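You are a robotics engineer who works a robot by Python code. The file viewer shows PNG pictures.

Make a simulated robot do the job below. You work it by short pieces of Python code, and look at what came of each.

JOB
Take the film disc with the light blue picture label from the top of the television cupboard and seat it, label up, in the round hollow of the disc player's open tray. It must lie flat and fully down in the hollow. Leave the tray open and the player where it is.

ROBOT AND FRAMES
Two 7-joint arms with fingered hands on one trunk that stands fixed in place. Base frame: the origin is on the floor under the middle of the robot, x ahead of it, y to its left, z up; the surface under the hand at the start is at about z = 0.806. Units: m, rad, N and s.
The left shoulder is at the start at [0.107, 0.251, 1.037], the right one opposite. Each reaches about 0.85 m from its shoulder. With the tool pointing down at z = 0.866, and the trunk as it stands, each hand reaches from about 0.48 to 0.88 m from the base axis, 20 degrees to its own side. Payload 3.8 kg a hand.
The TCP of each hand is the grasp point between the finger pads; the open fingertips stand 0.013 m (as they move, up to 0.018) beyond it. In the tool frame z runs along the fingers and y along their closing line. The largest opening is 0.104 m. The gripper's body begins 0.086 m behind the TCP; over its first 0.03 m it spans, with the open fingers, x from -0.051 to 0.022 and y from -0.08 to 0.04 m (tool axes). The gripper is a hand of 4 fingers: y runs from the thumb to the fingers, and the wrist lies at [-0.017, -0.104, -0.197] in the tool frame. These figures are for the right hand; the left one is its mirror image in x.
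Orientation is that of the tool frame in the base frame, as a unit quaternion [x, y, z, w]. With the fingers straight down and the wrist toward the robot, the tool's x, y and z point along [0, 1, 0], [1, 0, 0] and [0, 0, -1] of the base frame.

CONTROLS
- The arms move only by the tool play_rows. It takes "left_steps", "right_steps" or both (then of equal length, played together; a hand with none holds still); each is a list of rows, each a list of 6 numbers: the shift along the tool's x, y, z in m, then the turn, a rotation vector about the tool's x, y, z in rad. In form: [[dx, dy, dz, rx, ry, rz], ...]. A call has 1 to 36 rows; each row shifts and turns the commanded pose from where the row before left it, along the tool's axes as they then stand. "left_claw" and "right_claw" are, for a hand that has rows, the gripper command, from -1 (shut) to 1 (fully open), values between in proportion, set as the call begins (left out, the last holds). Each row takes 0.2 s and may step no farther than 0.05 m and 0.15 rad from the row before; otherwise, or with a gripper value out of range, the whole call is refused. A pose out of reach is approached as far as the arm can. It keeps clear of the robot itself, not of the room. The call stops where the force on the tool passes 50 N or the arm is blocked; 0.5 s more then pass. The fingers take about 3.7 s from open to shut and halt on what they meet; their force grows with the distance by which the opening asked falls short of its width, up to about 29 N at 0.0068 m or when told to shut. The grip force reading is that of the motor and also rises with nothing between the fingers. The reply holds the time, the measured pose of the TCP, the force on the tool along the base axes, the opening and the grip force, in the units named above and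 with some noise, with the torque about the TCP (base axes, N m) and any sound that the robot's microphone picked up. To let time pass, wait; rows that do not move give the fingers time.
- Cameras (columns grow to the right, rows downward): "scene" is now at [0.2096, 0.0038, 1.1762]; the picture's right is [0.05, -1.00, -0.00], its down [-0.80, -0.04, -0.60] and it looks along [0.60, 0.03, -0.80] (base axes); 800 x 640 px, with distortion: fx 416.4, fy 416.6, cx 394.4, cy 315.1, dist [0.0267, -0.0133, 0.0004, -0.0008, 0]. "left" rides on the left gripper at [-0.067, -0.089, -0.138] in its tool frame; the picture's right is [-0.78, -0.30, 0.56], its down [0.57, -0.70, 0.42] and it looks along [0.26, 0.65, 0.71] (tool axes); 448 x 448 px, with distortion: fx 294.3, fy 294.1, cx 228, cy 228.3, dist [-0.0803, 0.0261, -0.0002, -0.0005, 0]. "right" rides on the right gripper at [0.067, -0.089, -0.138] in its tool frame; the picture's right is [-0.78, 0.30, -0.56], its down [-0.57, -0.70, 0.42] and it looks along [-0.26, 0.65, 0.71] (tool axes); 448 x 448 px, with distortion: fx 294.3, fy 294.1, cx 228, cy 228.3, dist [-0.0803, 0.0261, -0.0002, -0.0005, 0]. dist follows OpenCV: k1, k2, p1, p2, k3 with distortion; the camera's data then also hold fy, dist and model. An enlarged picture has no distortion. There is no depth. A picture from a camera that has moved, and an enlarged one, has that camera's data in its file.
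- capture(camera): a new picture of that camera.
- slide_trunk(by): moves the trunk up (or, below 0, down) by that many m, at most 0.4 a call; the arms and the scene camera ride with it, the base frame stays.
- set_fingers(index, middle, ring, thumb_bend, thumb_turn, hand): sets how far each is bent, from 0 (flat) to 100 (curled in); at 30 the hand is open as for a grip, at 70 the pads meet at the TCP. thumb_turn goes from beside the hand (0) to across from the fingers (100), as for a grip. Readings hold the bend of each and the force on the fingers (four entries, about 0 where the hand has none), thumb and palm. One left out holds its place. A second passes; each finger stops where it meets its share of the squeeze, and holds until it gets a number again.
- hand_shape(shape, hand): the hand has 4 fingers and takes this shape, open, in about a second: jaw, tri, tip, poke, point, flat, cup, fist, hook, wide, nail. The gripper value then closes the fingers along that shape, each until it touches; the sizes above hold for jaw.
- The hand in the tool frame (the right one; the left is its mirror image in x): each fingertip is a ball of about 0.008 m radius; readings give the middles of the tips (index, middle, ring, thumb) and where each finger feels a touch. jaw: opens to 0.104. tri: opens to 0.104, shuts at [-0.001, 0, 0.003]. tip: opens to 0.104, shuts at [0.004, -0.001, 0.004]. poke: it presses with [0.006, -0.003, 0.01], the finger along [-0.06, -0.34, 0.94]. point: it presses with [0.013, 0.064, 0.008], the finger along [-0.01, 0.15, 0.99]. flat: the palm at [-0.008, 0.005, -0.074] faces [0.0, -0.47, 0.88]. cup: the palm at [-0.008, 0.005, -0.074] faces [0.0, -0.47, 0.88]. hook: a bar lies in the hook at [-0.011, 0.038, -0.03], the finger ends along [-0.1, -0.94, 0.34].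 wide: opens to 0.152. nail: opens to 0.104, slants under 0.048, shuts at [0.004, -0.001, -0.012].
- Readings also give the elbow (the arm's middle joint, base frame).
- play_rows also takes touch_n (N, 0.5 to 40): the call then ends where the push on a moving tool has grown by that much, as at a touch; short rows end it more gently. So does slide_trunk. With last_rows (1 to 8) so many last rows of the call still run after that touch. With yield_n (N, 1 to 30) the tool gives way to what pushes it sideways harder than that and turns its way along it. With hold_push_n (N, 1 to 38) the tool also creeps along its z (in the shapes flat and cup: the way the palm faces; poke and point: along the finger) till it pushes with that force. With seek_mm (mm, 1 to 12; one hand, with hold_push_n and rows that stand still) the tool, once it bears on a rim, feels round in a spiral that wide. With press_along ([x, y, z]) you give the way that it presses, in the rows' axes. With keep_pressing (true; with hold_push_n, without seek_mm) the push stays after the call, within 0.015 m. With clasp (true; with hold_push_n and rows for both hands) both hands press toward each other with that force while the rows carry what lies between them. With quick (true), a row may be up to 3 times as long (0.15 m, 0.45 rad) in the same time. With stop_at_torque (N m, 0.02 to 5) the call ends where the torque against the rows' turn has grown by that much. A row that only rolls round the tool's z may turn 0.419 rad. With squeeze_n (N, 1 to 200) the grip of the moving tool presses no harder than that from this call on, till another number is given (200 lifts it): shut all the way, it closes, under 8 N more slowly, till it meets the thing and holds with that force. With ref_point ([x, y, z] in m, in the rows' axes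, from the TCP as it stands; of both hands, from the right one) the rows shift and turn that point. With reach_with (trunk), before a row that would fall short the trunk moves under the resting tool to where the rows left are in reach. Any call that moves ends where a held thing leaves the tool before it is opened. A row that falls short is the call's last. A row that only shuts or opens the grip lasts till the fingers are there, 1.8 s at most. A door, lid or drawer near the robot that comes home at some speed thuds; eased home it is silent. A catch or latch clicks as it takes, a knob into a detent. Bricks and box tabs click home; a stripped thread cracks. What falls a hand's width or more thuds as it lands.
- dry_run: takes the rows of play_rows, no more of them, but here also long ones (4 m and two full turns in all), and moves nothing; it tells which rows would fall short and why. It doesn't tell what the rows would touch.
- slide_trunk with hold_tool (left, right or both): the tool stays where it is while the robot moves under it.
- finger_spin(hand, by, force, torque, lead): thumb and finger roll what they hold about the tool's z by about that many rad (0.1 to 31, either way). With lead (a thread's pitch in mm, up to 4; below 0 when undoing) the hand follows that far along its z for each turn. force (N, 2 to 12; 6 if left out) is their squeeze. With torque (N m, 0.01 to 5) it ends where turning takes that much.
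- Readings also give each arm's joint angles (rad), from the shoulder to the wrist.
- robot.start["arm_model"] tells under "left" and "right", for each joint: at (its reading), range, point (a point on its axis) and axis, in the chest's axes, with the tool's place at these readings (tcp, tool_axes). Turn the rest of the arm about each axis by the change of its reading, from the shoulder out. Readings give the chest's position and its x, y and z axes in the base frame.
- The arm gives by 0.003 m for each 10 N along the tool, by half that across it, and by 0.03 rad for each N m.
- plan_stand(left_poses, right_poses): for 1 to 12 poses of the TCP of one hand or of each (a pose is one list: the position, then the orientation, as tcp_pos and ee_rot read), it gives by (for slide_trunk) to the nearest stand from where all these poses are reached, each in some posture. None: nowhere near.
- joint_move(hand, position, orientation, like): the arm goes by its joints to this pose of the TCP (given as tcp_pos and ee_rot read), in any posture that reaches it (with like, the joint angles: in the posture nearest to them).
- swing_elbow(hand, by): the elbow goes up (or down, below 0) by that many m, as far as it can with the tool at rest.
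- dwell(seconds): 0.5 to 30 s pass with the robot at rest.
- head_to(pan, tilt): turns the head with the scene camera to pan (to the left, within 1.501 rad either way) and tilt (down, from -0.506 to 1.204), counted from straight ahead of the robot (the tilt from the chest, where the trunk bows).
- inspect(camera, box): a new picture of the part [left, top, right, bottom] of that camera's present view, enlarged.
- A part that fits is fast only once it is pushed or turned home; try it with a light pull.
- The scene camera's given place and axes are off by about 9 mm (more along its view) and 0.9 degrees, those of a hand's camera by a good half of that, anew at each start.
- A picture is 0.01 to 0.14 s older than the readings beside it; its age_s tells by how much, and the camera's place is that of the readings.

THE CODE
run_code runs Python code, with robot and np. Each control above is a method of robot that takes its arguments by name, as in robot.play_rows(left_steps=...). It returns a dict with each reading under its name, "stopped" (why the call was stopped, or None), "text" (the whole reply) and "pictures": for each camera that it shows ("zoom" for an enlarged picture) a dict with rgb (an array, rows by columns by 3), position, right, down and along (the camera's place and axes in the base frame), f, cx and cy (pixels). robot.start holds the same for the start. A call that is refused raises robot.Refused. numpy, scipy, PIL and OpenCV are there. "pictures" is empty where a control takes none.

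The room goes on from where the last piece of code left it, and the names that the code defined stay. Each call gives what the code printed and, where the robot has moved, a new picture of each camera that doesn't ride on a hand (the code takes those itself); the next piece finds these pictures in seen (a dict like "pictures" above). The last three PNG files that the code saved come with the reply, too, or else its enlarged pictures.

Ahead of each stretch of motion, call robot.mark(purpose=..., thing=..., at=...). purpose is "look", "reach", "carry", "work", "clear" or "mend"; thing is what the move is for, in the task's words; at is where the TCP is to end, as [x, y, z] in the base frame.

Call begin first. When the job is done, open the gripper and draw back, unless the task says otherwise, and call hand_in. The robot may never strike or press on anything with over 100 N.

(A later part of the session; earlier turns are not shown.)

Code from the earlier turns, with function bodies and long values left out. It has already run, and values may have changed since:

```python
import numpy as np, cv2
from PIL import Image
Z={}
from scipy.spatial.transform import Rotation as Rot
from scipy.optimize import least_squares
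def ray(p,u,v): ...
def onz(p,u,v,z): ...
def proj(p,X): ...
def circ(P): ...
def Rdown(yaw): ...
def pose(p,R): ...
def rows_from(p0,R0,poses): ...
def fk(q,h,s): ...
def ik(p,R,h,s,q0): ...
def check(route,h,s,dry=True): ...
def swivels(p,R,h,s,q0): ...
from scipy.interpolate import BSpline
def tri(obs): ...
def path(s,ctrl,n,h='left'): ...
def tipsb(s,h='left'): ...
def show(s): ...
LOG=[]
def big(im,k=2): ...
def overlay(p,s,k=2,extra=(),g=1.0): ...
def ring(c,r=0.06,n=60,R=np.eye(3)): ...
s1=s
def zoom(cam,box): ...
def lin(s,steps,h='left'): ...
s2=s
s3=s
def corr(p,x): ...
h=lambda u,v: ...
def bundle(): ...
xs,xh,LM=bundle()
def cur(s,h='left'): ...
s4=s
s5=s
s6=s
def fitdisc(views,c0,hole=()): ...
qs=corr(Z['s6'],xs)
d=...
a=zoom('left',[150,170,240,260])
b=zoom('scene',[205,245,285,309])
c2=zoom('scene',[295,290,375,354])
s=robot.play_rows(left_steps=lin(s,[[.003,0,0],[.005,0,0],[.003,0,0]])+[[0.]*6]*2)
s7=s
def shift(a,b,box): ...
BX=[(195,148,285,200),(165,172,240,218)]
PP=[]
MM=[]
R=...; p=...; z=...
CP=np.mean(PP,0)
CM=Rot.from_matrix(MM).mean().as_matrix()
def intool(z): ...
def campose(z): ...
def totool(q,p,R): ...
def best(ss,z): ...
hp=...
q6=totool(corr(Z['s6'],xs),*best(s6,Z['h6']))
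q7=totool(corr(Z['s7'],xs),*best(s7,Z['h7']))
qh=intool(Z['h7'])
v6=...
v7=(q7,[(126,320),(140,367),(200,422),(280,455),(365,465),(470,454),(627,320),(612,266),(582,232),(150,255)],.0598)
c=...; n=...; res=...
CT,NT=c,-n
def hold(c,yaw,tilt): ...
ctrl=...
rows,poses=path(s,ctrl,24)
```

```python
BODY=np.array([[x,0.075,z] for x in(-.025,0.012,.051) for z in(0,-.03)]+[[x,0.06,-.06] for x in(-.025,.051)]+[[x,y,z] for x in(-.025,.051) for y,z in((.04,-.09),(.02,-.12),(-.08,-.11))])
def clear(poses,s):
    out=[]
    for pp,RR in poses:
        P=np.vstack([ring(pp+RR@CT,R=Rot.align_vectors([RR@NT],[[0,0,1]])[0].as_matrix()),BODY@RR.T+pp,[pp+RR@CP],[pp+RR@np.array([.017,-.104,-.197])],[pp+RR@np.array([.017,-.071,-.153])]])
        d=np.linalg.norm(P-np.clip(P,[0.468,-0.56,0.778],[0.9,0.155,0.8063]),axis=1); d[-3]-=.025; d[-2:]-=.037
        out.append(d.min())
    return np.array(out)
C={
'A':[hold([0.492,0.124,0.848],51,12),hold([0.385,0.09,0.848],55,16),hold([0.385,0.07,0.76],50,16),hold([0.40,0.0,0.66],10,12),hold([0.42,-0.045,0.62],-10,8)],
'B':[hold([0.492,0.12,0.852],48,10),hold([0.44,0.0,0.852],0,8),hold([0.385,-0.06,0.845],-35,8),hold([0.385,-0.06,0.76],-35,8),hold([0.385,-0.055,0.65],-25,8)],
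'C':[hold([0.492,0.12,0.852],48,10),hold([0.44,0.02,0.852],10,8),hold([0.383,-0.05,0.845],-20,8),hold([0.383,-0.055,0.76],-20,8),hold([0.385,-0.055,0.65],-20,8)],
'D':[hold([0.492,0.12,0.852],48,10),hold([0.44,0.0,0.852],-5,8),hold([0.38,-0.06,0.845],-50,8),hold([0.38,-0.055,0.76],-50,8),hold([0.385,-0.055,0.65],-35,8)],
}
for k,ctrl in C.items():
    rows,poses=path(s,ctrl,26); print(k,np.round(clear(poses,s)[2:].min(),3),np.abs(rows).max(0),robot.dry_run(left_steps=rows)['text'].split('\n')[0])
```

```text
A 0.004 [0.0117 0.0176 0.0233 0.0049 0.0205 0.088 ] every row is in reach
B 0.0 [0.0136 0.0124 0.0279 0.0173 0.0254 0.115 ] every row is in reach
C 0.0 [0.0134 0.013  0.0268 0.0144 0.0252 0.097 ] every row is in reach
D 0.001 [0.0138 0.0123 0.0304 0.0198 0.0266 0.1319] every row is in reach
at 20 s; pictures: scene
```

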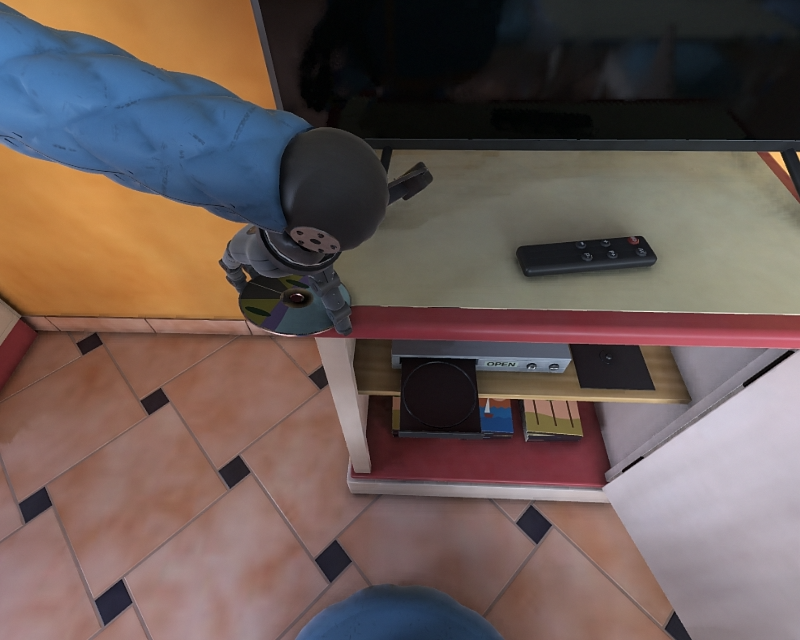

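```python
BODY=np.array([[x,y,z] for x,y in((-.024,.071),(0.021,.074),(.047,.069)) for z in(0.011,-.02)]+[[x,0.06,-.055] for x in(-.025,.048)]+[[x,y,z] for x in(-.025,.051) for y,z in((.04,-.09),(.02,-.12),(-.08,-.11))])
C['A']=[hold([0.492,0.124,0.848],51,12),hold([0.375,0.09,0.852],55,16),hold([0.378,0.08,0.80],54,16),hold([0.38,0.06,0.73],45,16),hold([0.385,-0.045,0.65],-10,8)]
C['C']=[hold([0.492,0.12,0.852],48,10),hold([0.44,0.02,0.855],10,8),hold([0.372,-0.05,0.85],-20,8),hold([0.372,-0.055,0.76],-20,8),hold([0.385,-0.055,0.65],-20,8)]
for k in 'AC':
    rows,poses=path(s,C[k],26); print(k,np.round(clear(poses,s),3),np.abs(rows).max(0),robot.dry_run(left_steps=rows)['text'].split('\n')[0])
    check(poses[1::4],'left',s,dry=False)
```

```text
A [0.007 0.015 0.022 0.027 0.029 0.029 0.028 0.029 0.025 0.023 0.02  0.019
 0.023 0.021 0.022 0.026 0.032 0.039 0.041 0.044 0.047 0.05  0.053 0.056
 0.058 0.057] [0.0129 0.0186 0.0249 0.0057 0.0203 0.0925] left hand would fall short: row 12, 13, 15 (row 12: joint 2, 7 at its end (1 is at the shoulder); short by 0.012 m and 0.035 rad; another posture of the arm reaches the last pose; with reach_with the robot looks for a place from which the rows are in reach)
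[0.4934 0.1205 0.8339] [ 2.1   0.36 -1.9   2.1   1.34 -1.78  2.6 ] 0.0 elbow [0.406 0.338 1.121] wrist [0.408 0.053 1.029]
[0.4328 0.1024 0.8479] [ 2.12  0.28 -1.83  2.23  1.48 -1.86  2.83] 0.0 elbow [0.41  0.312 1.132] wrist [0.349 0.033 1.043]
[0.3833 0.0758 0.7945] [ 1.87  0.16 -1.78  2.25  1.4  -2.01  3.  ] 0.033 elbow [0.429 0.271 1.053] wrist [0.308 0.005 0.992]
[0.3847 0.0403 0.7247] [ 1.79  0.06 -1.98  2.21  1.08 -1.86  2.86] 0.0 elbow [0.429 0.241 1.022] wrist [ 0.287 -0.002  0.921]
[ 0.3849 -0.0006  0.6876] [ 1.79 -0.   -2.13  2.19  0.8  -1.65  2.66] 0.0 elbow [0.428 0.223 1.017] wrist [0.276 0.004 0.882]
[ 0.385  -0.0336  0.6617] [ 1.79 -0.04 -2.23  2.15  0.59 -1.45  2.52] 0.0 elbow [0.427 0.215 1.014] wrist [0.279 0.01  0.853]
[ 0.385  -0.0513  0.6485] [ 1.78 -0.05 -2.28  2.11  0.48 -1.33  2.45] 0.0 elbow [0.426 0.211 1.012] wrist [0.286 0.013 0.838]
C [0.006 0.014 0.021 0.027 0.029 0.029 0.029 0.03  0.03  0.03  0.03  0.03
 0.029 0.028 0.025 0.018 0.016 0.015 0.014 0.019 0.021 0.032 0.034 0.041
 0.047 0.048] [0.0135 0.0135 0.0272 0.0143 0.0254 0.0968] every row is in reach
[0.4973 0.1183 0.8324] [ 2.1   0.37 -1.91  2.1   1.31 -1.76  2.57] 0.0 elbow [0.406 0.339 1.121] wrist [0.409 0.055 1.027]
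[0.4803 0.0851 0.85  ] [ 2.14  0.36 -1.87  2.22  1.22 -1.7   2.52] 0.0 elbow [0.403 0.337 1.133] wrist [0.37  0.054 1.041]
[0.4499 0.0321 0.8525] [ 2.14  0.3  -1.84  2.31  1.12 -1.58  2.37] 0.0 elbow [0.407 0.318 1.137] wrist [0.333 0.044 1.043]
[ 0.4047 -0.023   0.8508] [ 2.14  0.23 -1.81  2.36  1.02 -1.44  2.19] 0.0 elbow [0.411 0.295 1.137] wrist [0.301 0.034 1.04 ]
[ 0.3712 -0.0594  0.7899] [ 2.01  0.11 -1.94  2.35  0.78 -1.33  2.14] 0.0 elbow [0.425 0.259 1.095] wrist [0.284 0.021 0.979]
[ 0.3784 -0.0611  0.6979] [ 1.82  0.06 -2.14  2.21  0.51 -1.29  2.19] 0.0 elbow [0.429 0.245 1.027] wrist [0.292 0.019 0.887]
[ 0.3839 -0.0613  0.6485] [ 1.72  0.05 -2.22  2.1   0.39 -1.24  2.21] 0.0 elbow [0.426 0.241 0.992] wrist [0.297 0.019 0.838]
at 20 s; pictures: scene
```

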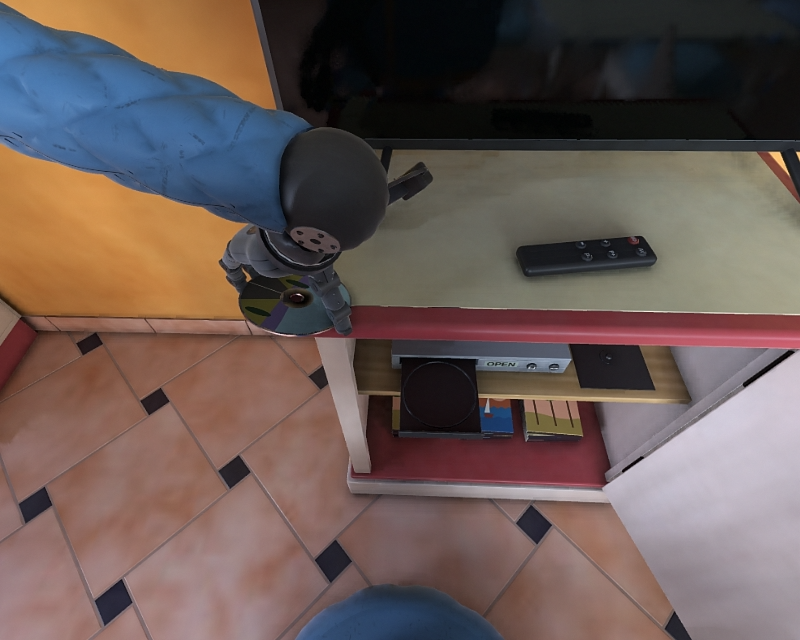

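```python
robot.mark(purpose='carry',thing="film disc to the round hollow of the player's tray",at=[0.537,-0.06,0.525])
rows,poses=path(s,[hold([0.495,0.124,0.845],50,13),hold([0.49,0.10,0.85],41,11)],6)
s=robot.play_rows(left_steps=rows); LOG.append(s)
z=zoom('left',[120,140,360,380]); sh=[shift(Z['h7'],z,b) for b in BX]; print(sh,s['left_finger forces'],s['left_tcp_pos'])
assert max(np.abs(x[1]).max() for x in sh)<1.0
rows,poses=path(s,[hold([0.44,0.02,0.855],10,8),hold([0.370,-0.05,0.85],-22,8),hold([0.370,-0.055,0.76],-22,8),hold([0.385,-0.055,0.645],-18,8)],24)
d=robot.dry_run(left_steps=rows); print(d['text'].split('\n')[0],clear(poses,s).min())
assert 'every row' in d['text']
s=robot.play_rows(left_steps=rows); LOG.append(s); show(s); s8=s
Z['h8']=zoom('left',[120,140,360,380]); print([shift(Z['h7'],Z['h8'],b) for b in BX])
Z['h8c']=robot.capture(camera='left')['pictures']['left']
Image.fromarray(overlay(corr(Z['h8c'],xh),s,g=0.6)).save('a.png')
```

```text
[(0.547, array([-17.975 , -32.4143], dtype=float32)), (0.408, array([5.7012, 9.16  ], dtype=float32))] [0.1, 0.1, 0.0, 0.0, 0.1, 0.0] [0.4942, 0.096, 0.8485]
Traceback (most recent call last):
  File "code26", line 6, in <module>
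    assert max(np.abs(x[1]).max() for x in sh)<1.0
           ^^^^^^^^^^^^^^^^^^^^^^^^^^^^^^^^^^^^^^^
AssertionError
at 21 s; pictures: scene, 139_zoom.png
```

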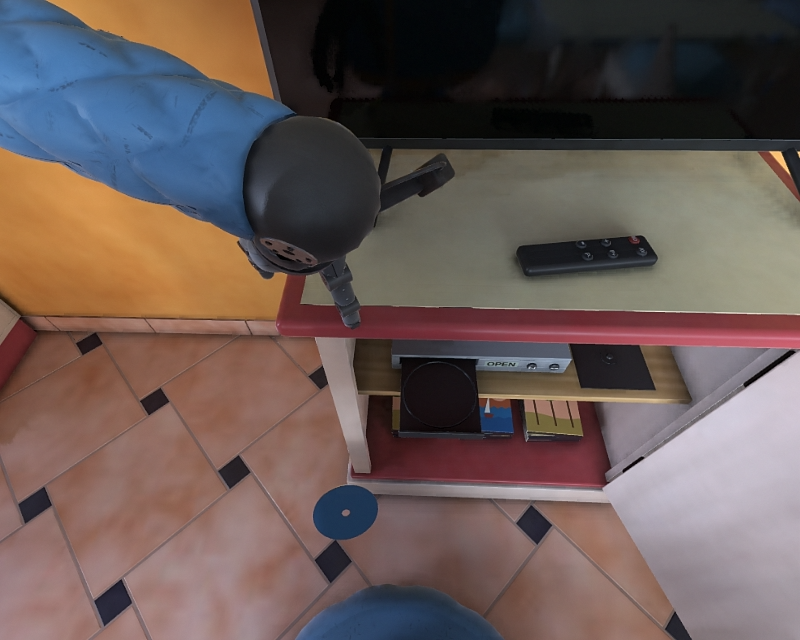

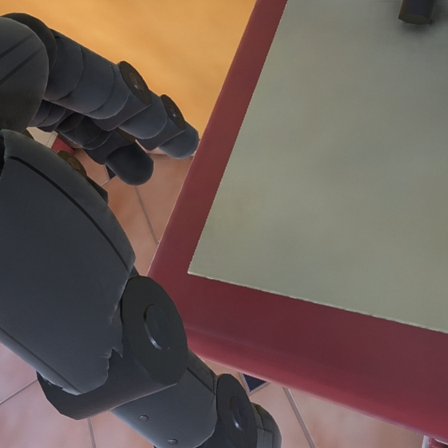

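```python
show(s)
Sx=robot.capture(camera='scene')['pictures']['scene']
Image.fromarray(Sx['rgb']).save('a.png')
```

```text
time: 21.2
left_tcp_pos: [0.4942, 0.096, 0.8485]
left_ee_rot: [0.416, 0.908, -0.013, 0.051]
left_ft_force: [0.4, 0.3, 0.1]
left_torque: [0.02, 0.03, 0.02]
left_finger_gap: 0.0992
left_grip_force: 0.0
left_shape: wide
left_bend: [37.0, 36.0, 39.0, 40.0, 98.0]
left_finger forces: [0.1, 0.1, 0.0, 0.0, 0.1, 0.0]
left_fingertips: [[-0.0114, 0.0501, 0.0032], [0.0107, 0.0523, 0.0034], [0.0333, 0.048, 0.0011], [-0.0002, -0.0593, 0.0017]]
left_joint angles: [2.155, 0.36, -1.883, 2.18, 1.264, -1.716, 2.534]
left_elbow: [0.4002, 0.3368, 1.1341]
left joints allow a turn about the tool's z of: [1.745, -0.698]
trunk travel left (down, up): [-0.192, 0.564]
chest position: [0.0921, -0.0008, 1.041]
chest axes: [[0.9718, 0.0002, -0.2359], [0.0, 1.0, 0.0008], [0.2359, -0.0008, 0.9718]]
head pan, tilt: [0.051, 0.923]
stopped in row 6 (left hand): the held thing left the tool; the commanded pose is now the measured one
stopped stopped in row 6 (left hand): the held thing left the tool; the commanded pose is now the measured one
tips [[0.5398 0.1199 0.8474]
 [0.5271 0.138  0.845 ]
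 [0.509  0.1524 0.8449]
 [0.4496 0.057  0.8457]]
at 23 s; pictures: a.png
```

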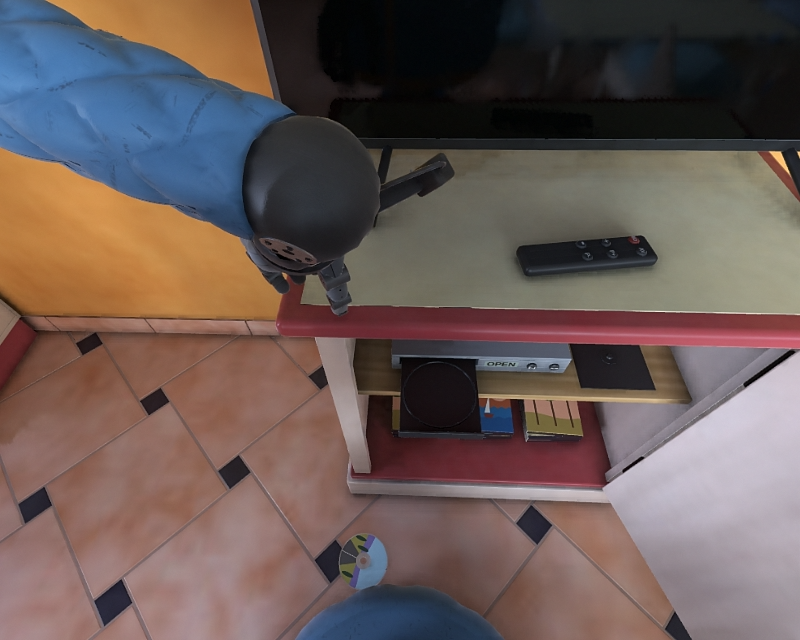

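```python
Z['f1']=zoom('scene',[300,510,430,614]); Image.fromarray(Z['f1']['rgb']).save('a.png')
F=onz(corr(Sx,xs),363,561,0.001); print(F)
def Rp(yaw,pitch,roll=0):
    # pitch>0 turns the fingers back toward the thumb side (hand more upright)
    return Rdown(yaw)@Rot.from_euler('xy',[pitch,roll],degrees=True).as_matrix()
print(Rp(0,28)@np.array([.017,-.104,-.197]))
for z in (0.2,0.12,0.08,0.05,0.03,0.01,0.0):
    print(z,[(yaw,pi,robot.plan_stand(left_poses=[pose([F[0],F[1]+0.03,z],Rp(yaw,pi))])['text'][4:]) for yaw in (0,-45,-90) for pi in (0,15,25)])
```

```text
[0.3357 0.1    0.001 ]
[0.0007 0.017  0.2228]
0.2 [(0, 0, '-0.1'), (0, 15, '-0.1'), (0, 25, '-0.1'), (-45, 0, '-0.1'), (-45, 15, '-0.1'), (-45, 25, '-0.1'), (-90, 0, '-0.1'), (-90, 15, '-0.1'), (-90, 25, '-0.1')]
0.12 [(0, 0, 'None'), (0, 15, 'None'), (0, 25, 'None'), (-45, 0, 'None'), (-45, 15, 'None'), (-45, 25, 'None'), (-90, 0, 'None'), (-90, 15, 'None'), (-90, 25, 'None')]
0.08 [(0, 0, 'None'), (0, 15, 'None'), (0, 25, 'None'), (-45, 0, 'None'), (-45, 15, 'None'), (-45, 25, 'None'), (-90, 0, 'None'), (-90, 15, 'None'), (-90, 25, 'None')]
0.05 [(0, 0, 'None'), (0, 15, 'None'), (0, 25, 'None'), (-45, 0, 'None'), (-45, 15, 'None'), (-45, 25, 'None'), (-90, 0, 'None'), (-90, 15, 'None'), (-90, 25, 'None')]
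0.03 [(0, 0, 'None'), (0, 15, 'None'), (0, 25, 'None'), (-45, 0, 'None'), (-45, 15, 'None'), (-45, 25, 'None'), (-90, 0, 'None'), (-90, 15, 'None'), (-90, 25, 'None')]
0.01 [(0, 0, 'None'), (0, 15, 'None'), (0, 25, 'None'), (-45, 0, 'None'), (-45, 15, 'None'), (-45, 25, 'None'), (-90, 0, 'None'), (-90, 15, 'None'), (-90, 25, 'None')]
0.0 [(0, 0, 'None'), (0, 15, 'None'), (0, 25, 'None'), (-45, 0, 'None'), (-45, 15, 'None'), (-45, 25, 'None'), (-90, 0, 'None'), (-90, 15, 'None'), (-90, 25, 'None')]
at 24 s; pictures: scene, a.png
```

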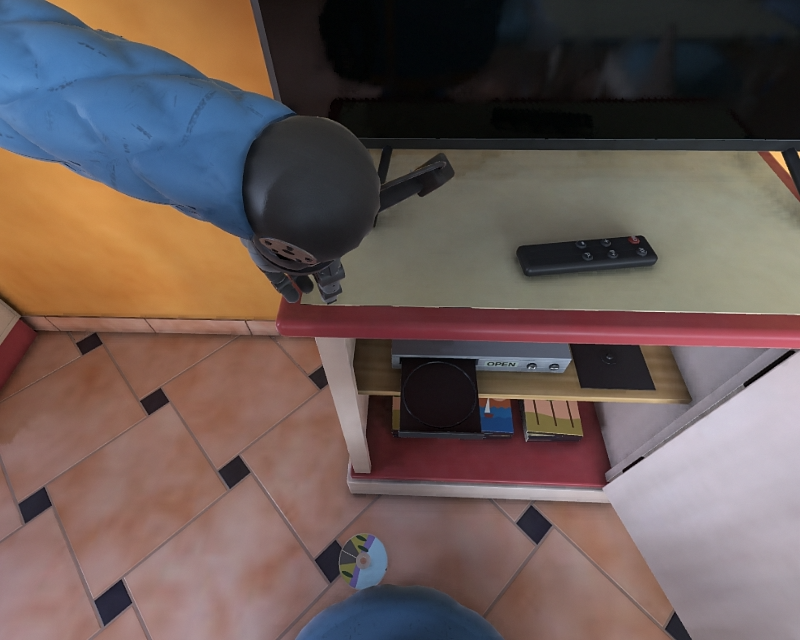

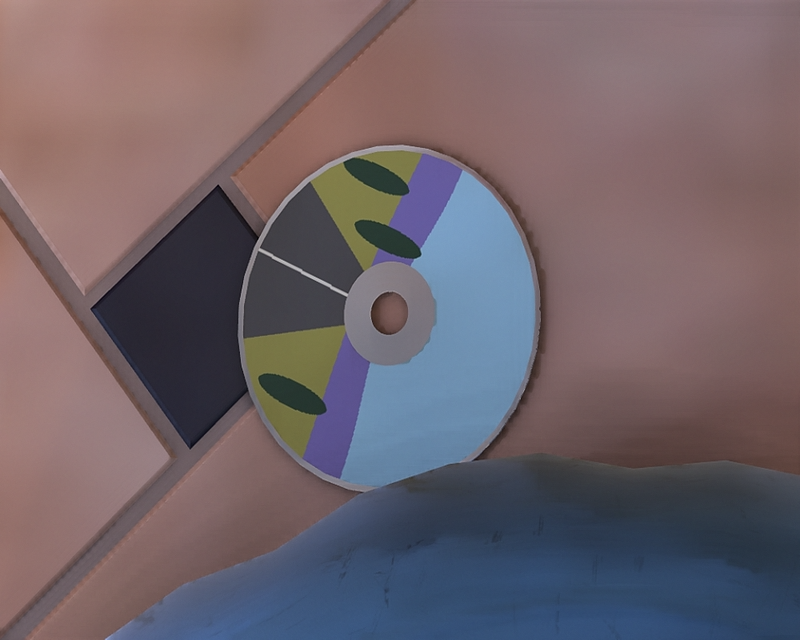

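```python
import time
q=np.array(s['left_joint angles'])
for q4 in (0.035,0.1,0.2,0.3,0.5,0.8):
    q[3]=q4; P,RR,pts=fk(q,'left',s); print(q4,np.linalg.norm(pts[5]-pts[1]),RR.T@(pts[5]-P))
for ss in LOG[::2]:
    P,RR,pts=fk(ss['left_joint angles'],'left',ss); print('model error in tool',RR.T@(np.array(ss['left_tcp_pos'])-P))
t0=time.time()
def zmin(x,y,R,lo=-0.03,hi=0.25):
    by=None
    for i in range(7):
        m=(lo+hi)/2; r=robot.plan_stand(left_poses=[pose([x,y,m],R)])['text'][4:]
        if r=='None': lo=m
        else: hi=m; by=r
    return round(hi,4),by
for x,y in [(0.05,0.3),(0.15,0.3),(0.25,0.3),(0.35,0.3),(0.45,0.3),(0.336,0.13)]:
    print(x,y,zmin(x,y,Rp(-90,26)),time.time()-t0)
```

```text
0.035 0.6209746493687655 [ 0.0168 -0.1045 -0.1966]
0.1 0.6222162267519445 [ 0.0168 -0.1045 -0.1966]
0.2 0.6228448745894943 [ 0.0168 -0.1045 -0.1966]
0.3 0.6219191250679021 [ 0.0168 -0.1045 -0.1966]
0.5 0.6154176115517684 [ 0.0168 -0.1045 -0.1966]
0.8 0.5941917179681203 [ 0.0168 -0.1045 -0.1966]
model error in tool [0.0012 0.0037 0.0015]
model error in tool [-0.0023  0.0017  0.0017]
model error in tool [-0.0014  0.0023  0.0015]
model error in tool [-0.0034  0.0032  0.0026]
model error in tool [-0.0023  0.004   0.0027]
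0.05 0.3 (0.2172, '-0.1') 1.2240166664123535
0.15 0.3 (0.1975, '-0.1') 2.4253883361816406
0.25 0.3 (0.1362, '-0.1') 3.6261627674102783
0.35 0.3 (0.1647, '-0.1') 4.873550653457642
0.45 0.3 (0.2172, '-0.1') 6.086069822311401
0.336 0.13 (0.1691, '-0.1') 7.306149244308472
at 24 s; pictures: scene
```

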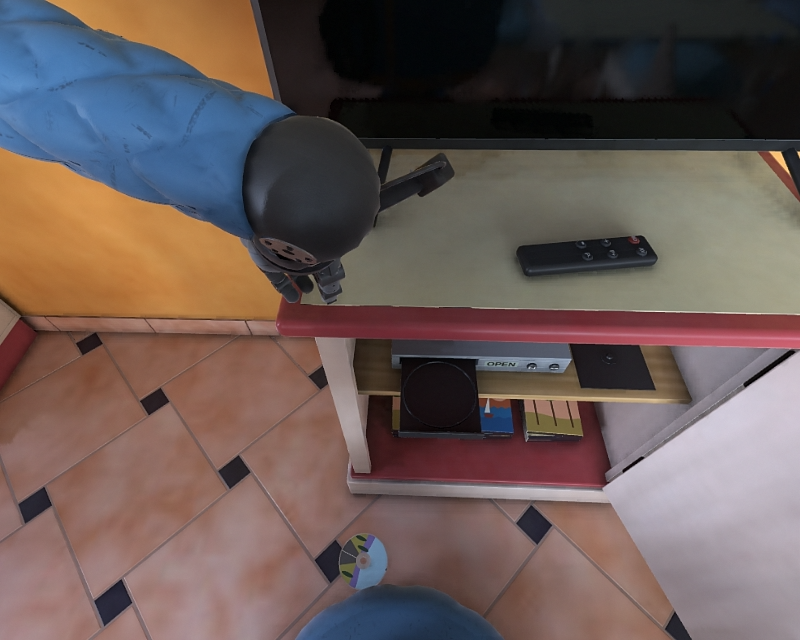

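```python
def dry(route,s,h='left'):
    p0,R0=cur(s,h); return robot.dry_run(**{h+'_steps':rows_from(p0,R0,route)})['text'].split('\n')[0]
sh=fk(s['left_joint angles'],'left',s)[2][1]; print(sh)
pre=[([0.45,0.3,0.86],Rdown(0)),([0.35,0.33,0.6],Rp(-20,20))]
for (x,y) in [(0.2,0.3),(0.33,0.15)]:
  for z in (0.26,0.23,0.21,0.19,0.1,0.05,0.02,0.0):
    R=Rp(-30,20); w=np.array([x,y,z])+R@[.017,-.1045,-.1966]
    print(x,y,z,round(np.linalg.norm(w-sh),4),dry(pre+[([x,y,z],R)],s))
```

```text
[0.107  0.25   1.0377]
0.2 0.3 0.26 0.5679 left hand would fall short: row 1, 2 (row 1: joint 4 at its end (1 is at the shoulder); short by 0.073 m and 0.244 rad; another posture of the arm reaches the last pose; with reach_with the robot looks for a place from which the rows are in reach)
0.2 0.3 0.23 0.5973 left hand would fall short: row 1, 2 (row 1: joint 4 at its end (1 is at the shoulder); short by 0.073 m and 0.244 rad; another posture of the arm reaches the last pose; with reach_with the robot looks for a place from which the rows are in reach)
0.2 0.3 0.21 0.617 left hand would fall short: row 1, 2 (row 1: joint 4 at its end (1 is at the shoulder); short by 0.073 m and 0.244 rad; another posture of the arm reaches the last pose; with reach_with the robot looks for a place from which the rows are in reach)
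0.2 0.3 0.19 0.6367 left hand would fall short: row 1, 2, 3 (row 1: joint 4 at its end (1 is at the shoulder); short by 0.073 m and 0.244 rad; the last pose is in reach with the trunk moved by -0.1 m; with reach_with the robot looks for a place from which the rows are in reach)
0.2 0.3 0.1 0.7255 left hand would fall short: row 1, 2, 3 (row 1: joint 4 at its end (1 is at the shoulder); short by 0.073 m and 0.244 rad; the last pose is in reach with the trunk moved by -0.15 m; with reach_with the robot looks for a place from which the rows are in reach)
0.2 0.3 0.05 0.775 left hand would fall short: row 1, 2, 3 (row 1: joint 4 at its end (1 is at the shoulder); short by 0.073 m and 0.244 rad; the last pose is in reach with the trunk moved by -0.15 m; with reach_with the robot looks for a place from which the rows are in reach)
0.2 0.3 0.02 0.8047 left hand would fall short: row 1, 2, 3 (row 1: joint 4 at its end (1 is at the shoulder); short by 0.073 m and 0.244 rad; no clear posture reaches the last pose from here; with reach_with the robot looks for a place from which the rows are in reach)
0.2 0.3 0.0 0.8245 left hand would fall short: row 1, 2, 3 (row 1: joint 4 at its end (1 is at the shoulder); short by 0.073 m and 0.244 rad; no clear posture reaches the last pose from here; with reach_with the robot looks for a place from which the rows are in reach)
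0.33 0.15 0.26 0.5977 left hand would fall short: row 1, 2 (row 1: joint 4 at its end (1 is at the shoulder); short by 0.073 m and 0.244 rad; another posture of the arm reaches the last pose; with reach_with the robot looks for a place from which the rows are in reach)
0.33 0.15 0.23 0.6258 left hand would fall short: row 1, 2 (row 1: joint 4 at its end (1 is at the shoulder); short by 0.073 m and 0.244 rad; another posture of the arm reaches the last pose; with reach_with the robot looks for a place from which the rows are in reach)
0.33 0.15 0.21 0.6446 left hand would fall short: row 1, 2, 3 (row 1: joint 4 at its end (1 is at the shoulder); short by 0.073 m and 0.244 rad; the last pose is in reach with the trunk moved by -0.1 m; with reach_with the robot looks for a place from which the rows are in reach)
0.33 0.15 0.19 0.6634 left hand would fall short: row 1, 2, 3 (row 1: joint 4 at its end (1 is at the shoulder); short by 0.073 m and 0.244 rad; the last pose is in reach with the trunk moved by -0.1 m; with reach_with the robot looks for a place from which the rows are in reach)
0.33 0.15 0.1 0.7491 left hand would fall short: row 1, 2, 3 (row 1: joint 4 at its end (1 is at the shoulder); short by 0.073 m and 0.244 rad; the last pose is in reach with the trunk moved by -0.15 m; with reach_with the robot looks for a place from which the rows are in reach)
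0.33 0.15 0.05 0.7971 left hand would fall short: row 1, 2, 3 (row 1: joint 4 at its end (1 is at the shoulder); short by 0.073 m and 0.244 rad; no clear posture reaches the last pose from here; with reach_with the robot looks for a place from which the rows are in reach)
0.33 0.15 0.02 0.826 left hand would fall short: row 1, 2, 3 (row 1: joint 4 at its end (1 is at the shoulder); short by 0.073 m and 0.244 rad; no clear posture reaches the last pose from here; with reach_with the robot looks for a place from which the rows are in reach)
0.33 0.15 0.0 0.8453 left hand would fall short: row 1, 2, 3 (row 1: joint 4 at its end (1 is at the shoulder); short by 0.073 m and 0.244 rad; no clear posture reaches the last pose from here; with reach_with the robot looks for a place from which the rows are in reach)
at 24 s; pictures: scene
```

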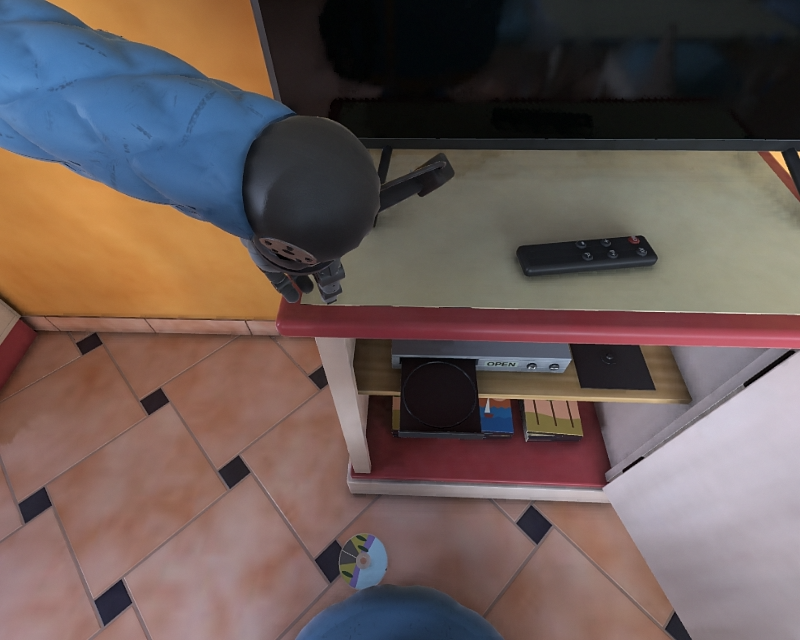

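```python
import re
R=Rp(-30,20); WO=np.array([.0168,-.1045,-.1966])
def stat(p,R):
    t=dry([(p,R)],s); m=re.search(r'trunk moved by (\S+) m',t)
    return float(m.group(1)) if m else (None if 'no clear' in t or 'lean' in t else 0.)
t0=time.time(); Wp=[]
for x,y in [(0.05,0.45),(0.2,0.45),(0.35,0.45),(0.5,0.45),(0.35,0.25),(0.45,0.1)]:
    lo,hi=0.0,0.16; by=None
    for i in range(6):
        m=(lo+hi)/2; r=stat([x,y,m],R)
        if r is None: lo=m
        else: hi=m; by=r
    Wp.append(np.array([x,y,hi])+R@WO); print(x,y,hi,by,round(time.time()-t0,1))
r=least_squares(lambda c:np.linalg.norm(np.array(Wp)-c,axis=1)-.626,[.2,.25,.88]); print(r.x,r.fun)
```

```text
0.05 0.45 0.1 -0.15 6.6
0.2 0.45 0.08249999999999999 -0.15 12.8
0.35 0.45 0.10250000000000001 -0.15 18.8
0.5 0.45 0.16 None 24.9
0.35 0.25 0.057499999999999996 -0.15 31.0
0.45 0.1 0.10500000000000001 -0.15 36.7
[0.1847 0.2566 0.8865] [ 0.0015 -0.0011 -0.0023  0.0018  0.0004 -0.0001]
at 24 s; pictures: scene
```

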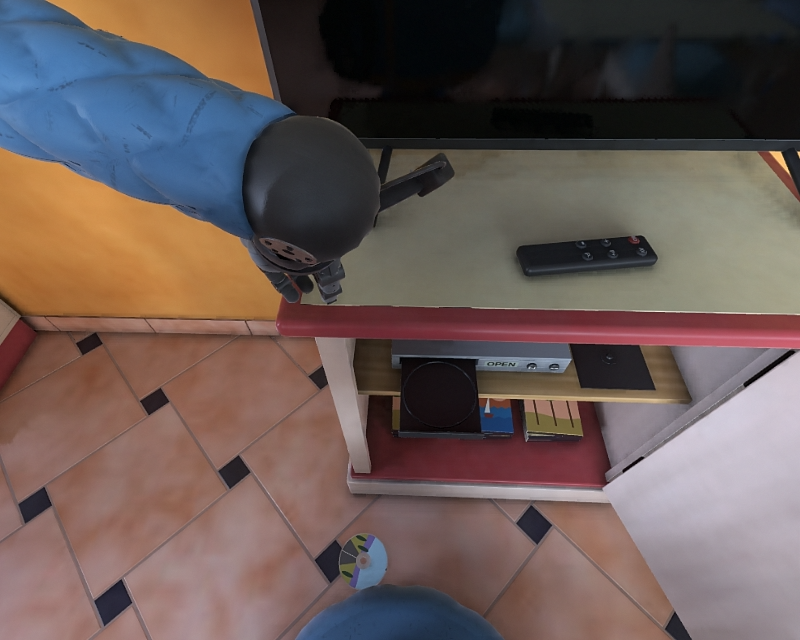

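```python
a=zoom('scene',[272,255,352,319]); b=zoom('left',[190,230,290,330]); c=robot.capture(camera='left')['pictures']['left']
Z['n_s']=a; Z['n_l']=b
def gam(im,g=0.55): return (255*(im/255.)**g).astype(np.uint8)
Image.fromarray(gam(a['rgb'])).save('a.png'); Image.fromarray(big(gam(b['rgb']))).save('b.png'); Image.fromarray(big(gam(c['rgb']))).save('c.png')
```

```text
at 24 s; pictures: a.png, b.png, c.png
```

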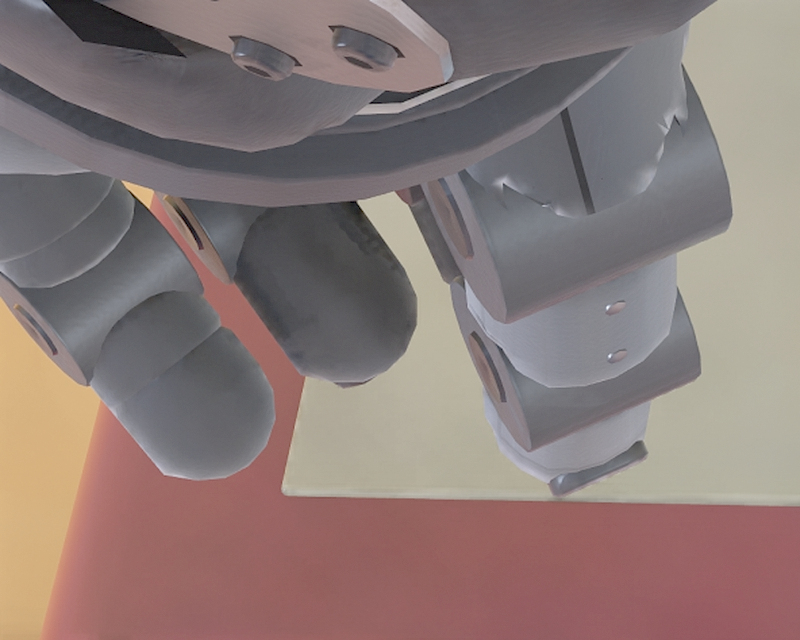

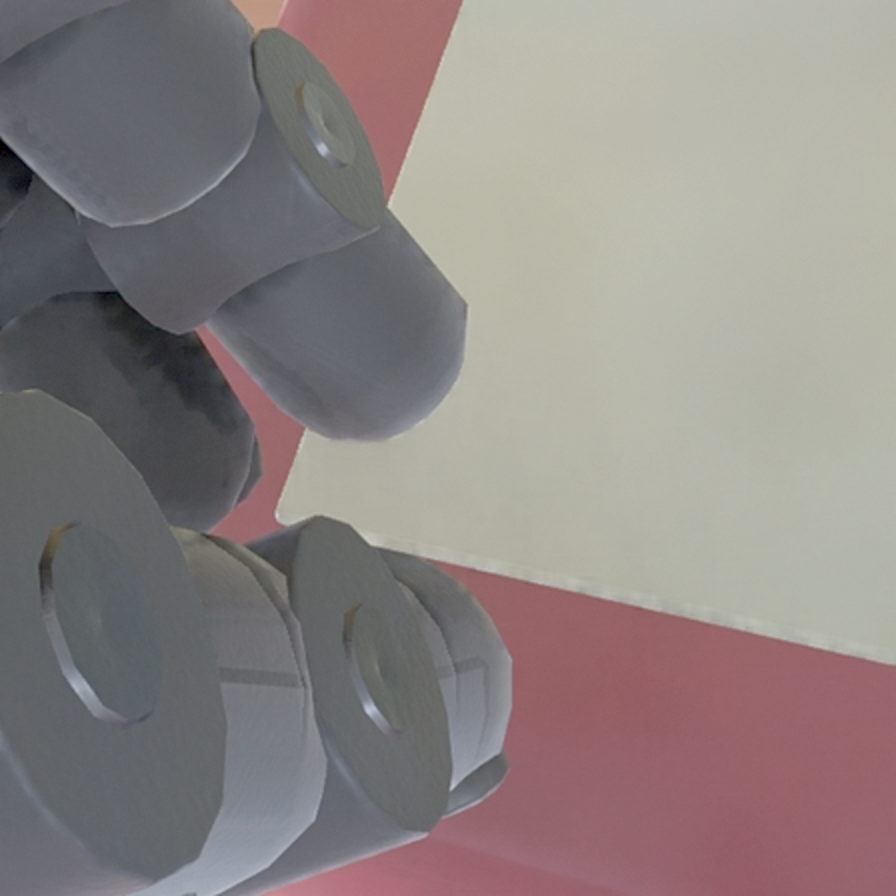

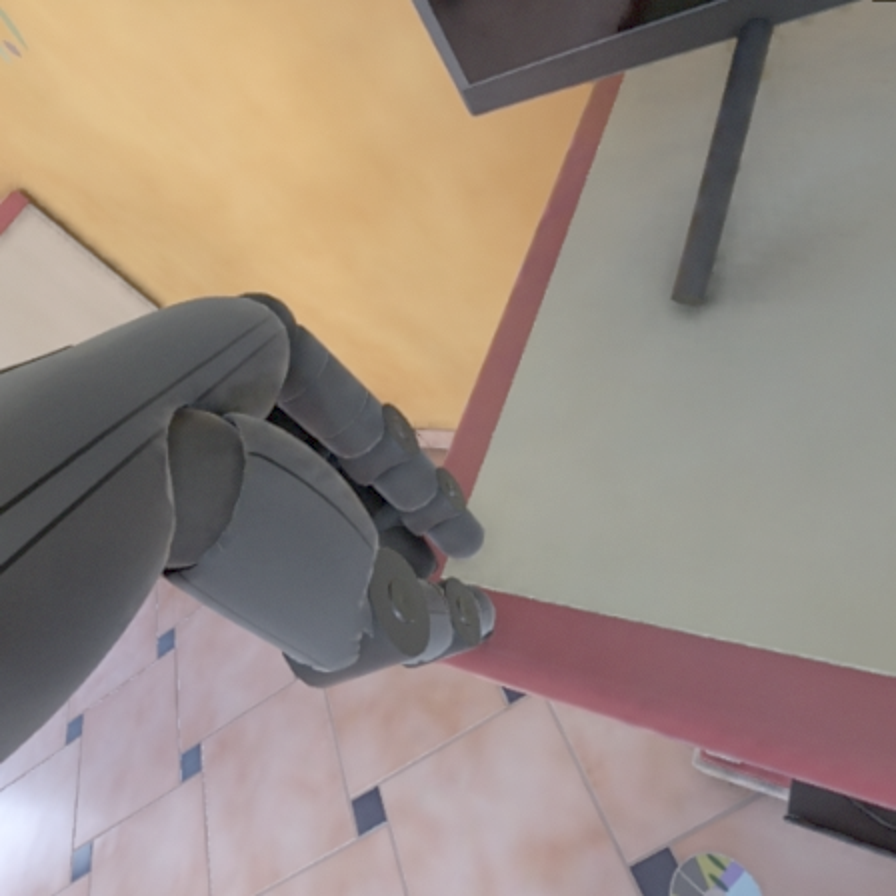

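```python
qs=totool(corr(Z['s1'],xs),*best(s1,Z['h1t'])); qh=intool(Z['h1t'])
for n,a,b in [('ball',(603,578),(225,762)),('nail mid',(616,596),(222,857)),('prox',(613,575),(215,810)),('dist',(620,616),(228,902))]:
    print(n,tri([(qs,*a),(qh,*h(*b))]))
def onx(q,uv,x):
    d=ray(q,*uv); return q['position']+d*(x-q['position'][0])/d[0]
print('thumb hub',onx(qs,(541,484),.011),onx(qh,h(178,457),-.011),s1['left_fingertips'][3])
for n,a,b in [('ball',(603,578),(225,762)),('nail mid',(616,596),(222,857)),('prox',(613,575),(215,810)),('dist',(620,616),(228,902))]:
    print(n,onx(qs,a,0),onx(qh,h(*b),0))
for k,xt,ball,dip,pip in [('h1f',-.014,(451,225),(430,123),(303,48)),('h6',-.012,(343,243),(343,203),(272,165)),('n_l',-.009,(370,345),(325,125),None)]:
    q=intool(Z[k]); B=onx(q,h(*ball),xt); print(k,'ball',B)
    for w in (.009,.0105):
        Dp=onx(q,h(*dip),xt-w); v=B-Dp; print('   dip',Dp,'len',np.hypot(v[1],v[2]),'splay',np.degrees(np.arctan2(v[1],v[2])), onx(q,h(*pip),xt-w) if pip else '')
a=zoom('scene',[335,455,405,511]); b=zoom('left',[330,350,428,448]); Z['pl_s']=a; Z['pl_l']=b
Image.fromarray(gam(a['rgb'],.8)).save('a.png'); Image.fromarray(big(gam(b['rgb'],.8))).save('b.png')
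c=zoom('right',[165,370,215,420]); Z['r_th']=c; Image.fromarray(big(gam(c['rgb'],.7))).save('c.png')
```

```text
ball [ 0.     -0.0793 -0.0095]
nail mid [ 0.0009 -0.0851 -0.0124]
prox [-0.0004 -0.082  -0.0142]
dist [ 0.002  -0.0882 -0.0108]
thumb hub [ 0.011  -0.0669 -0.0346] [-0.011  -0.0622 -0.0227] [-0.0003, -0.0781, -0.008]
ball [ 0.     -0.0793 -0.0094] [ 0.     -0.0793 -0.0096]
nail mid [ 0.     -0.0847 -0.0105] [ 0.     -0.0849 -0.0143]
prox [ 0.     -0.0822 -0.0151] [ 0.     -0.0821 -0.0133]
dist [ 0.     -0.0875 -0.0066] [ 0.     -0.0874 -0.0154]
h1f ball [-0.014   0.0763 -0.0082]
   dip [-0.023   0.0685 -0.0253] len 0.018876749004855073 splay 24.561351592541346 [-0.023   0.0586 -0.0465]
   dip [-0.0245  0.0631 -0.029 ] len 0.02471488091624158 splay 32.35292588644207 [-0.0245  0.0536 -0.0495]
h6 ball [-0.012   0.0596  0.0017]
   dip [-0.021   0.0516 -0.0135] len 0.017139758090385065 splay 28.125672960640205 [-0.021   0.0424 -0.0368]
   dip [-0.0225  0.0469 -0.0174] len 0.02288704046429177 splay 33.678537967696705 [-0.0225  0.0381 -0.04  ]
n_l ball [-0.009   0.0029  0.0011]
   dip [-0.018   0.0084 -0.0142] len 0.016189526398981906 splay -19.87807642598315 
   dip [-0.0195  0.0054 -0.0178] len 0.019057871311371887 splay -7.413675170020653
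at 24 s; pictures: a.png, b.png, c.png
```

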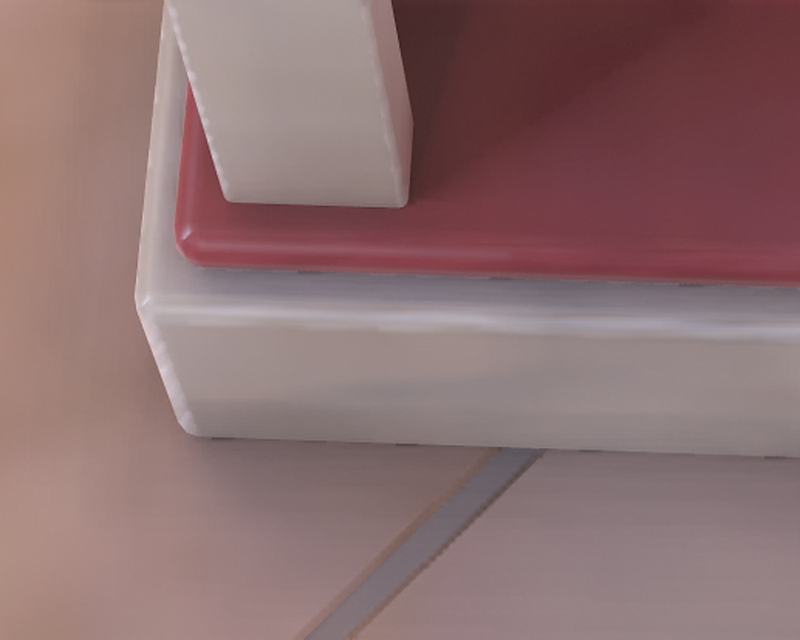

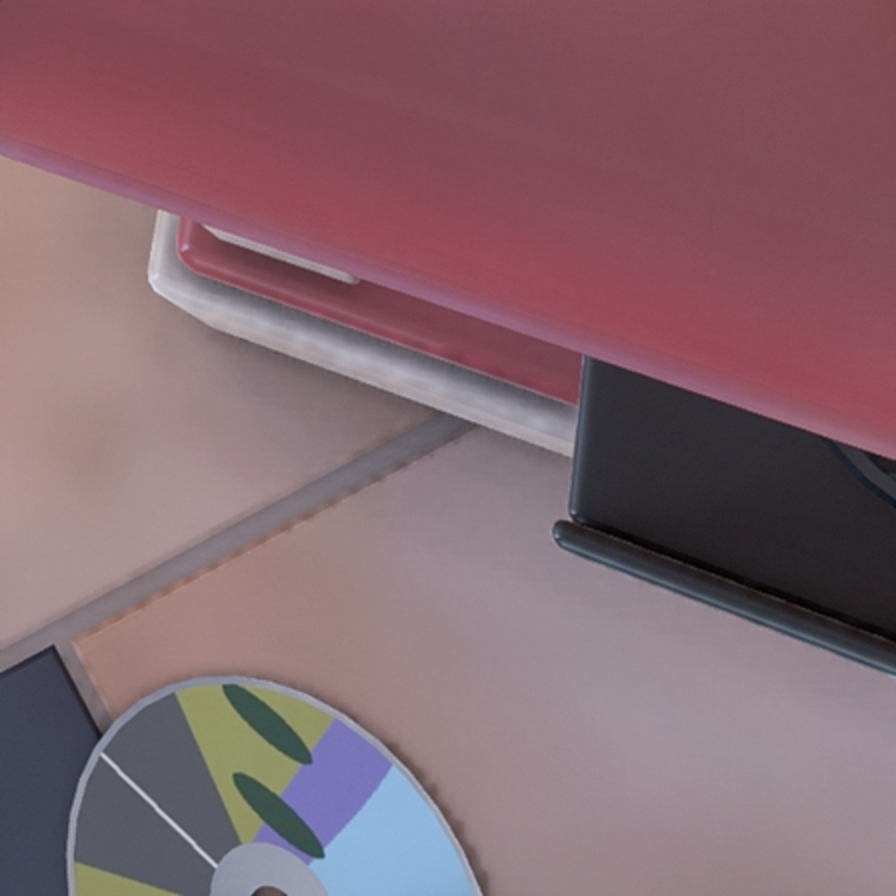

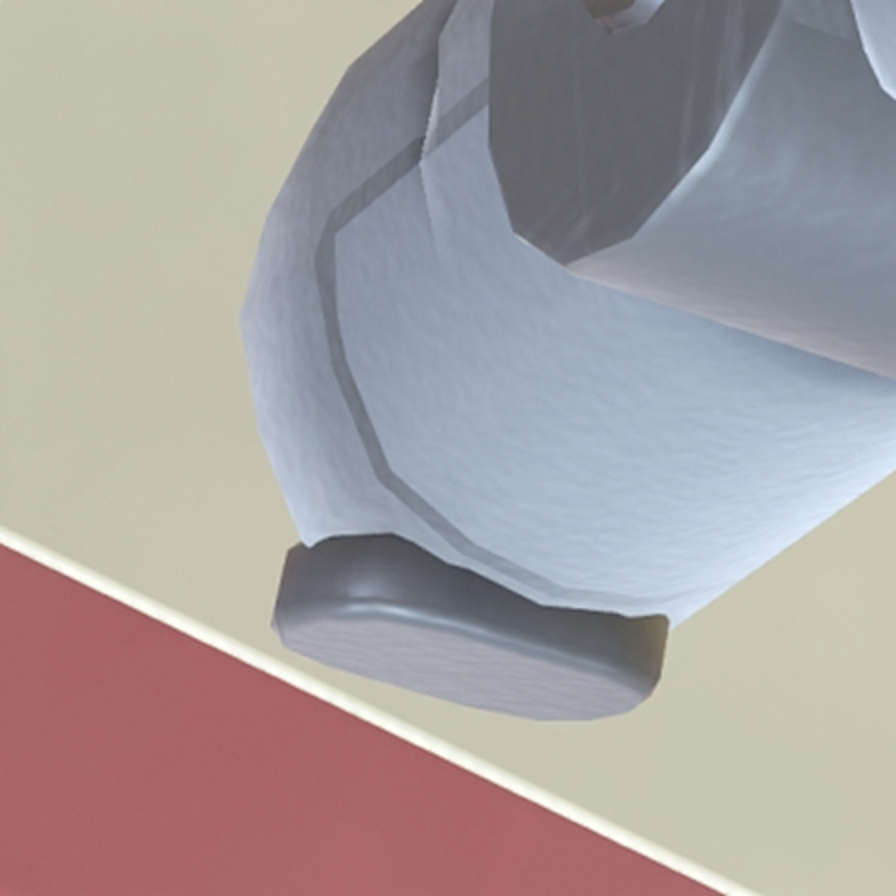

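```python
def pathE(s,ctrl,n,start):
    """B-spline in (position, yaw, pitch, roll), starting at the measured pose; start = its yaw, pitch, roll"""
    p0,R0=cur(s)
    C=np.array([np.r_[p0,np.radians(start)]]+[np.r_[c[:3],np.radians(c[3:])] for c in map(np.array,ctrl)])
    k=min(2,len(C)-1); t=np.r_[[0]*k,np.linspace(0,1,len(C)-k+1),[1]*k]
    D=BSpline(t,C,k)(np.linspace(0,1,800))
    L=np.r_[0,np.cumsum(np.linalg.norm(np.diff(D,axis=0)*[1,1,1,.25,.25,.25],axis=1))]
    u=np.arange(1,n+1)/n; u=0.5*u+0.5*(3*u**2-2*u**3)
    Q=np.stack([np.interp(u*L[-1],L,D[:,i]) for i in range(6)],1)
    poses=[(q[:3],Rp(*np.degrees(q[3:]))) for q in Q]
    return rows_from(p0,R0,poses),poses
def ypr(R,guess=(0,0,0)):
    return least_squares(lambda a:Rot.from_matrix(Rp(*a).T@R).as_rotvec(),np.array(guess,float)+1e-3).x
e0=ypr(cur(s)[1],(41,0,0)); print(e0)
rowsL,posesL=pathE(s,[[0.44,0.03,0.865,5,0,0],[0.375,-0.02,0.85,-35,5,0],[0.35,0.07,0.68,-85,20,0],[0.35,0.14,0.50,-140,38,0],[0.36,0.15,0.36,-180,50,0]],36,e0)
print(np.linalg.norm(np.array(rowsL)[:,:3],axis=1).max(),np.linalg.norm(np.array(rowsL)[:,3:],axis=1).max())
CTs=CT.copy()
print(np.round(clear(posesL,s),3))
rowsR,posesR=path(s,[([0.55,-0.31,1.19],Rp(0,-35))],36,h='right')
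print(robot.dry_run(left_steps=rowsL,right_steps=rowsR)['text'])
check(posesL[2::3],'left',s,dry=False); check(posesR[-1:],'right',s,dry=False)
low=dict(s); b=0.45; low['chest position']=[0.191,0,0.849]; low['chest axes']=[[np.cos(b),0,-np.sin(b)],[0,1,0],[np.sin(b),0,np.cos(b)]]
swivels(np.array([0.55,-0.31,0.998]),Rp(0,-35),'right',low,np.array(s['right_joint angles']))
```

```text
[40.7141 -1.0841 -5.9351]
0.02682948869424132 0.1416039874562497
[0.032 0.032 0.034 0.036 0.038 0.039 0.04  0.041 0.04  0.036 0.028 0.015
 0.01  0.016 0.023 0.03  0.039 0.047 0.056 0.065 0.063 0.065 0.067 0.071
 0.078 0.089 0.103 0.12  0.139 0.157 0.175 0.193 0.209 0.224 0.237 0.249]
every row is in reach
left fingertips at the last pose, as now bent (base frame): [[0.361, 0.156, 0.354], [0.358, 0.138, 0.353], [0.358, 0.119, 0.358], [0.373, 0.149, 0.372]]
right fingertips at the last pose, as now bent (base frame): [[0.598, -0.297, 1.223], [0.599, -0.32, 1.223], [0.597, -0.344, 1.226], [0.499, -0.309, 1.157]]
[0.4754 0.0736 0.8537] [ 2.17  0.34 -1.87  2.22  1.23 -1.65  2.39] 0.0 elbow [0.403 0.331 1.141] wrist [0.367 0.05  1.047]
[0.4498 0.0448 0.8585] [ 2.19  0.32 -1.84  2.28  1.2  -1.56  2.2 ] 0.0 elbow [0.402 0.324 1.148] wrist [0.343 0.046 1.055]
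[0.4178 0.0135 0.8592] [ 2.19  0.3  -1.8   2.34  1.16 -1.43  1.95] 0.0 elbow [0.403 0.319 1.15 ] wrist [0.323 0.045 1.059]
[ 0.3847 -0.0038  0.8391] [ 2.14  0.33 -1.82  2.37  1.12 -1.22  1.62] 0.0 elbow [0.406 0.328 1.136] wrist [0.321 0.056 1.044]
[0.3655 0.016  0.7826] [ 2.06  0.4  -1.97  2.35  1.08 -0.97  1.18] 0.0 elbow [0.408 0.349 1.106] wrist [0.341 0.079 0.995]
[0.356  0.0519 0.712 ] [ 2.    0.39 -2.16  2.27  1.11 -0.78  0.71] 0.0 elbow [0.412 0.349 1.082] wrist [0.362 0.096 0.931]
[0.351  0.0842 0.641 ] [ 1.94  0.28 -2.35  2.14  1.15 -0.67  0.3 ] 0.0 elbow [0.423 0.317 1.059] wrist [0.37  0.098 0.863]
[0.3501 0.1114 0.5725] [ 1.84  0.13 -2.5   2.01  1.09 -0.63  0.03] 0.0 elbow [0.43  0.273 1.024] wrist [0.36  0.094 0.795]
[0.3517 0.1297 0.5071] [ 1.65  0.07 -2.57  1.87  0.93 -0.72 -0.22] 0.0 elbow [0.422 0.257 0.963] wrist [0.338 0.094 0.727]
[0.3544 0.1406 0.4477] [ 1.44  0.1  -2.57  1.71  0.73 -0.81 -0.48] 0.0 elbow [0.399 0.265 0.898] wrist [0.312 0.102 0.663]
[0.3574 0.1468 0.3977] [ 1.26  0.12 -2.57  1.55  0.53 -0.83 -0.68] 0.0 elbow [0.37  0.273 0.851] wrist [0.29  0.117 0.609]
[0.36 0.15 0.36] [ 1.14  0.13 -2.57  1.39  0.37 -0.78 -0.81] 0.0 elbow [0.345 0.277 0.82 ] wrist [0.277 0.133 0.566]
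[ 0.55 -0.31  1.19] [ 1.84  1.02 -0.63  2.1  -2.12  1.66 -2.37] 0.0 elbow [ 0.29  -0.517  1.068] wrist [ 0.352 -0.327  1.291]
   130 [ 4.21  0.52 -3.16  2.31 -1.28  0.42 -2.23] margin -1.25 j1 elbow [ 0.07 -0.41  1.09] clear 0.316 
   115 [ 4.2   0.75 -3.03  2.31 -1.46  0.66 -2.13] margin -1.23 j1 elbow [ 0.09 -0.47  1.05] clear 0.316 
   100 [ 4.13  0.98 -2.85  2.31 -1.56  0.91 -2.11] margin -1.16 j1 elbow [ 0.13 -0.51  1.02] clear 0.316 
   85 [ 3.92  1.19 -2.54  2.31 -1.64  1.15 -2.12] margin -0.95 j1 elbow [ 0.18 -0.54  0.98] clear 0.307 
   70 [ 3.3   1.33 -1.83  2.31 -1.72  1.4  -2.14] margin -0.33 j1 elbow [ 0.24 -0.56  0.94] clear 0.265 
   55 [ 2.44  1.27 -0.87  2.31 -1.81  1.64 -2.19] margin 0.20 j4 elbow [ 0.3  -0.55  0.91] clear 0.195 
   40 [ 2.08  1.08 -0.41  2.31 -1.91  1.88 -2.26] margin 0.13 j6 elbow [ 0.36 -0.53  0.88] clear 0.129 
   25 [ 1.96  0.86 -0.19  2.31 -2.04  2.1  -2.37] margin -0.10 j6 elbow [ 0.42 -0.49  0.86] clear 0.073 
   10 [ 1.92  0.63 -0.04  2.31 -2.23  2.31 -2.53] margin -0.30 j6 elbow [ 0.47 -0.44  0.85] clear 0.042
at 24 s; pictures: scene
```

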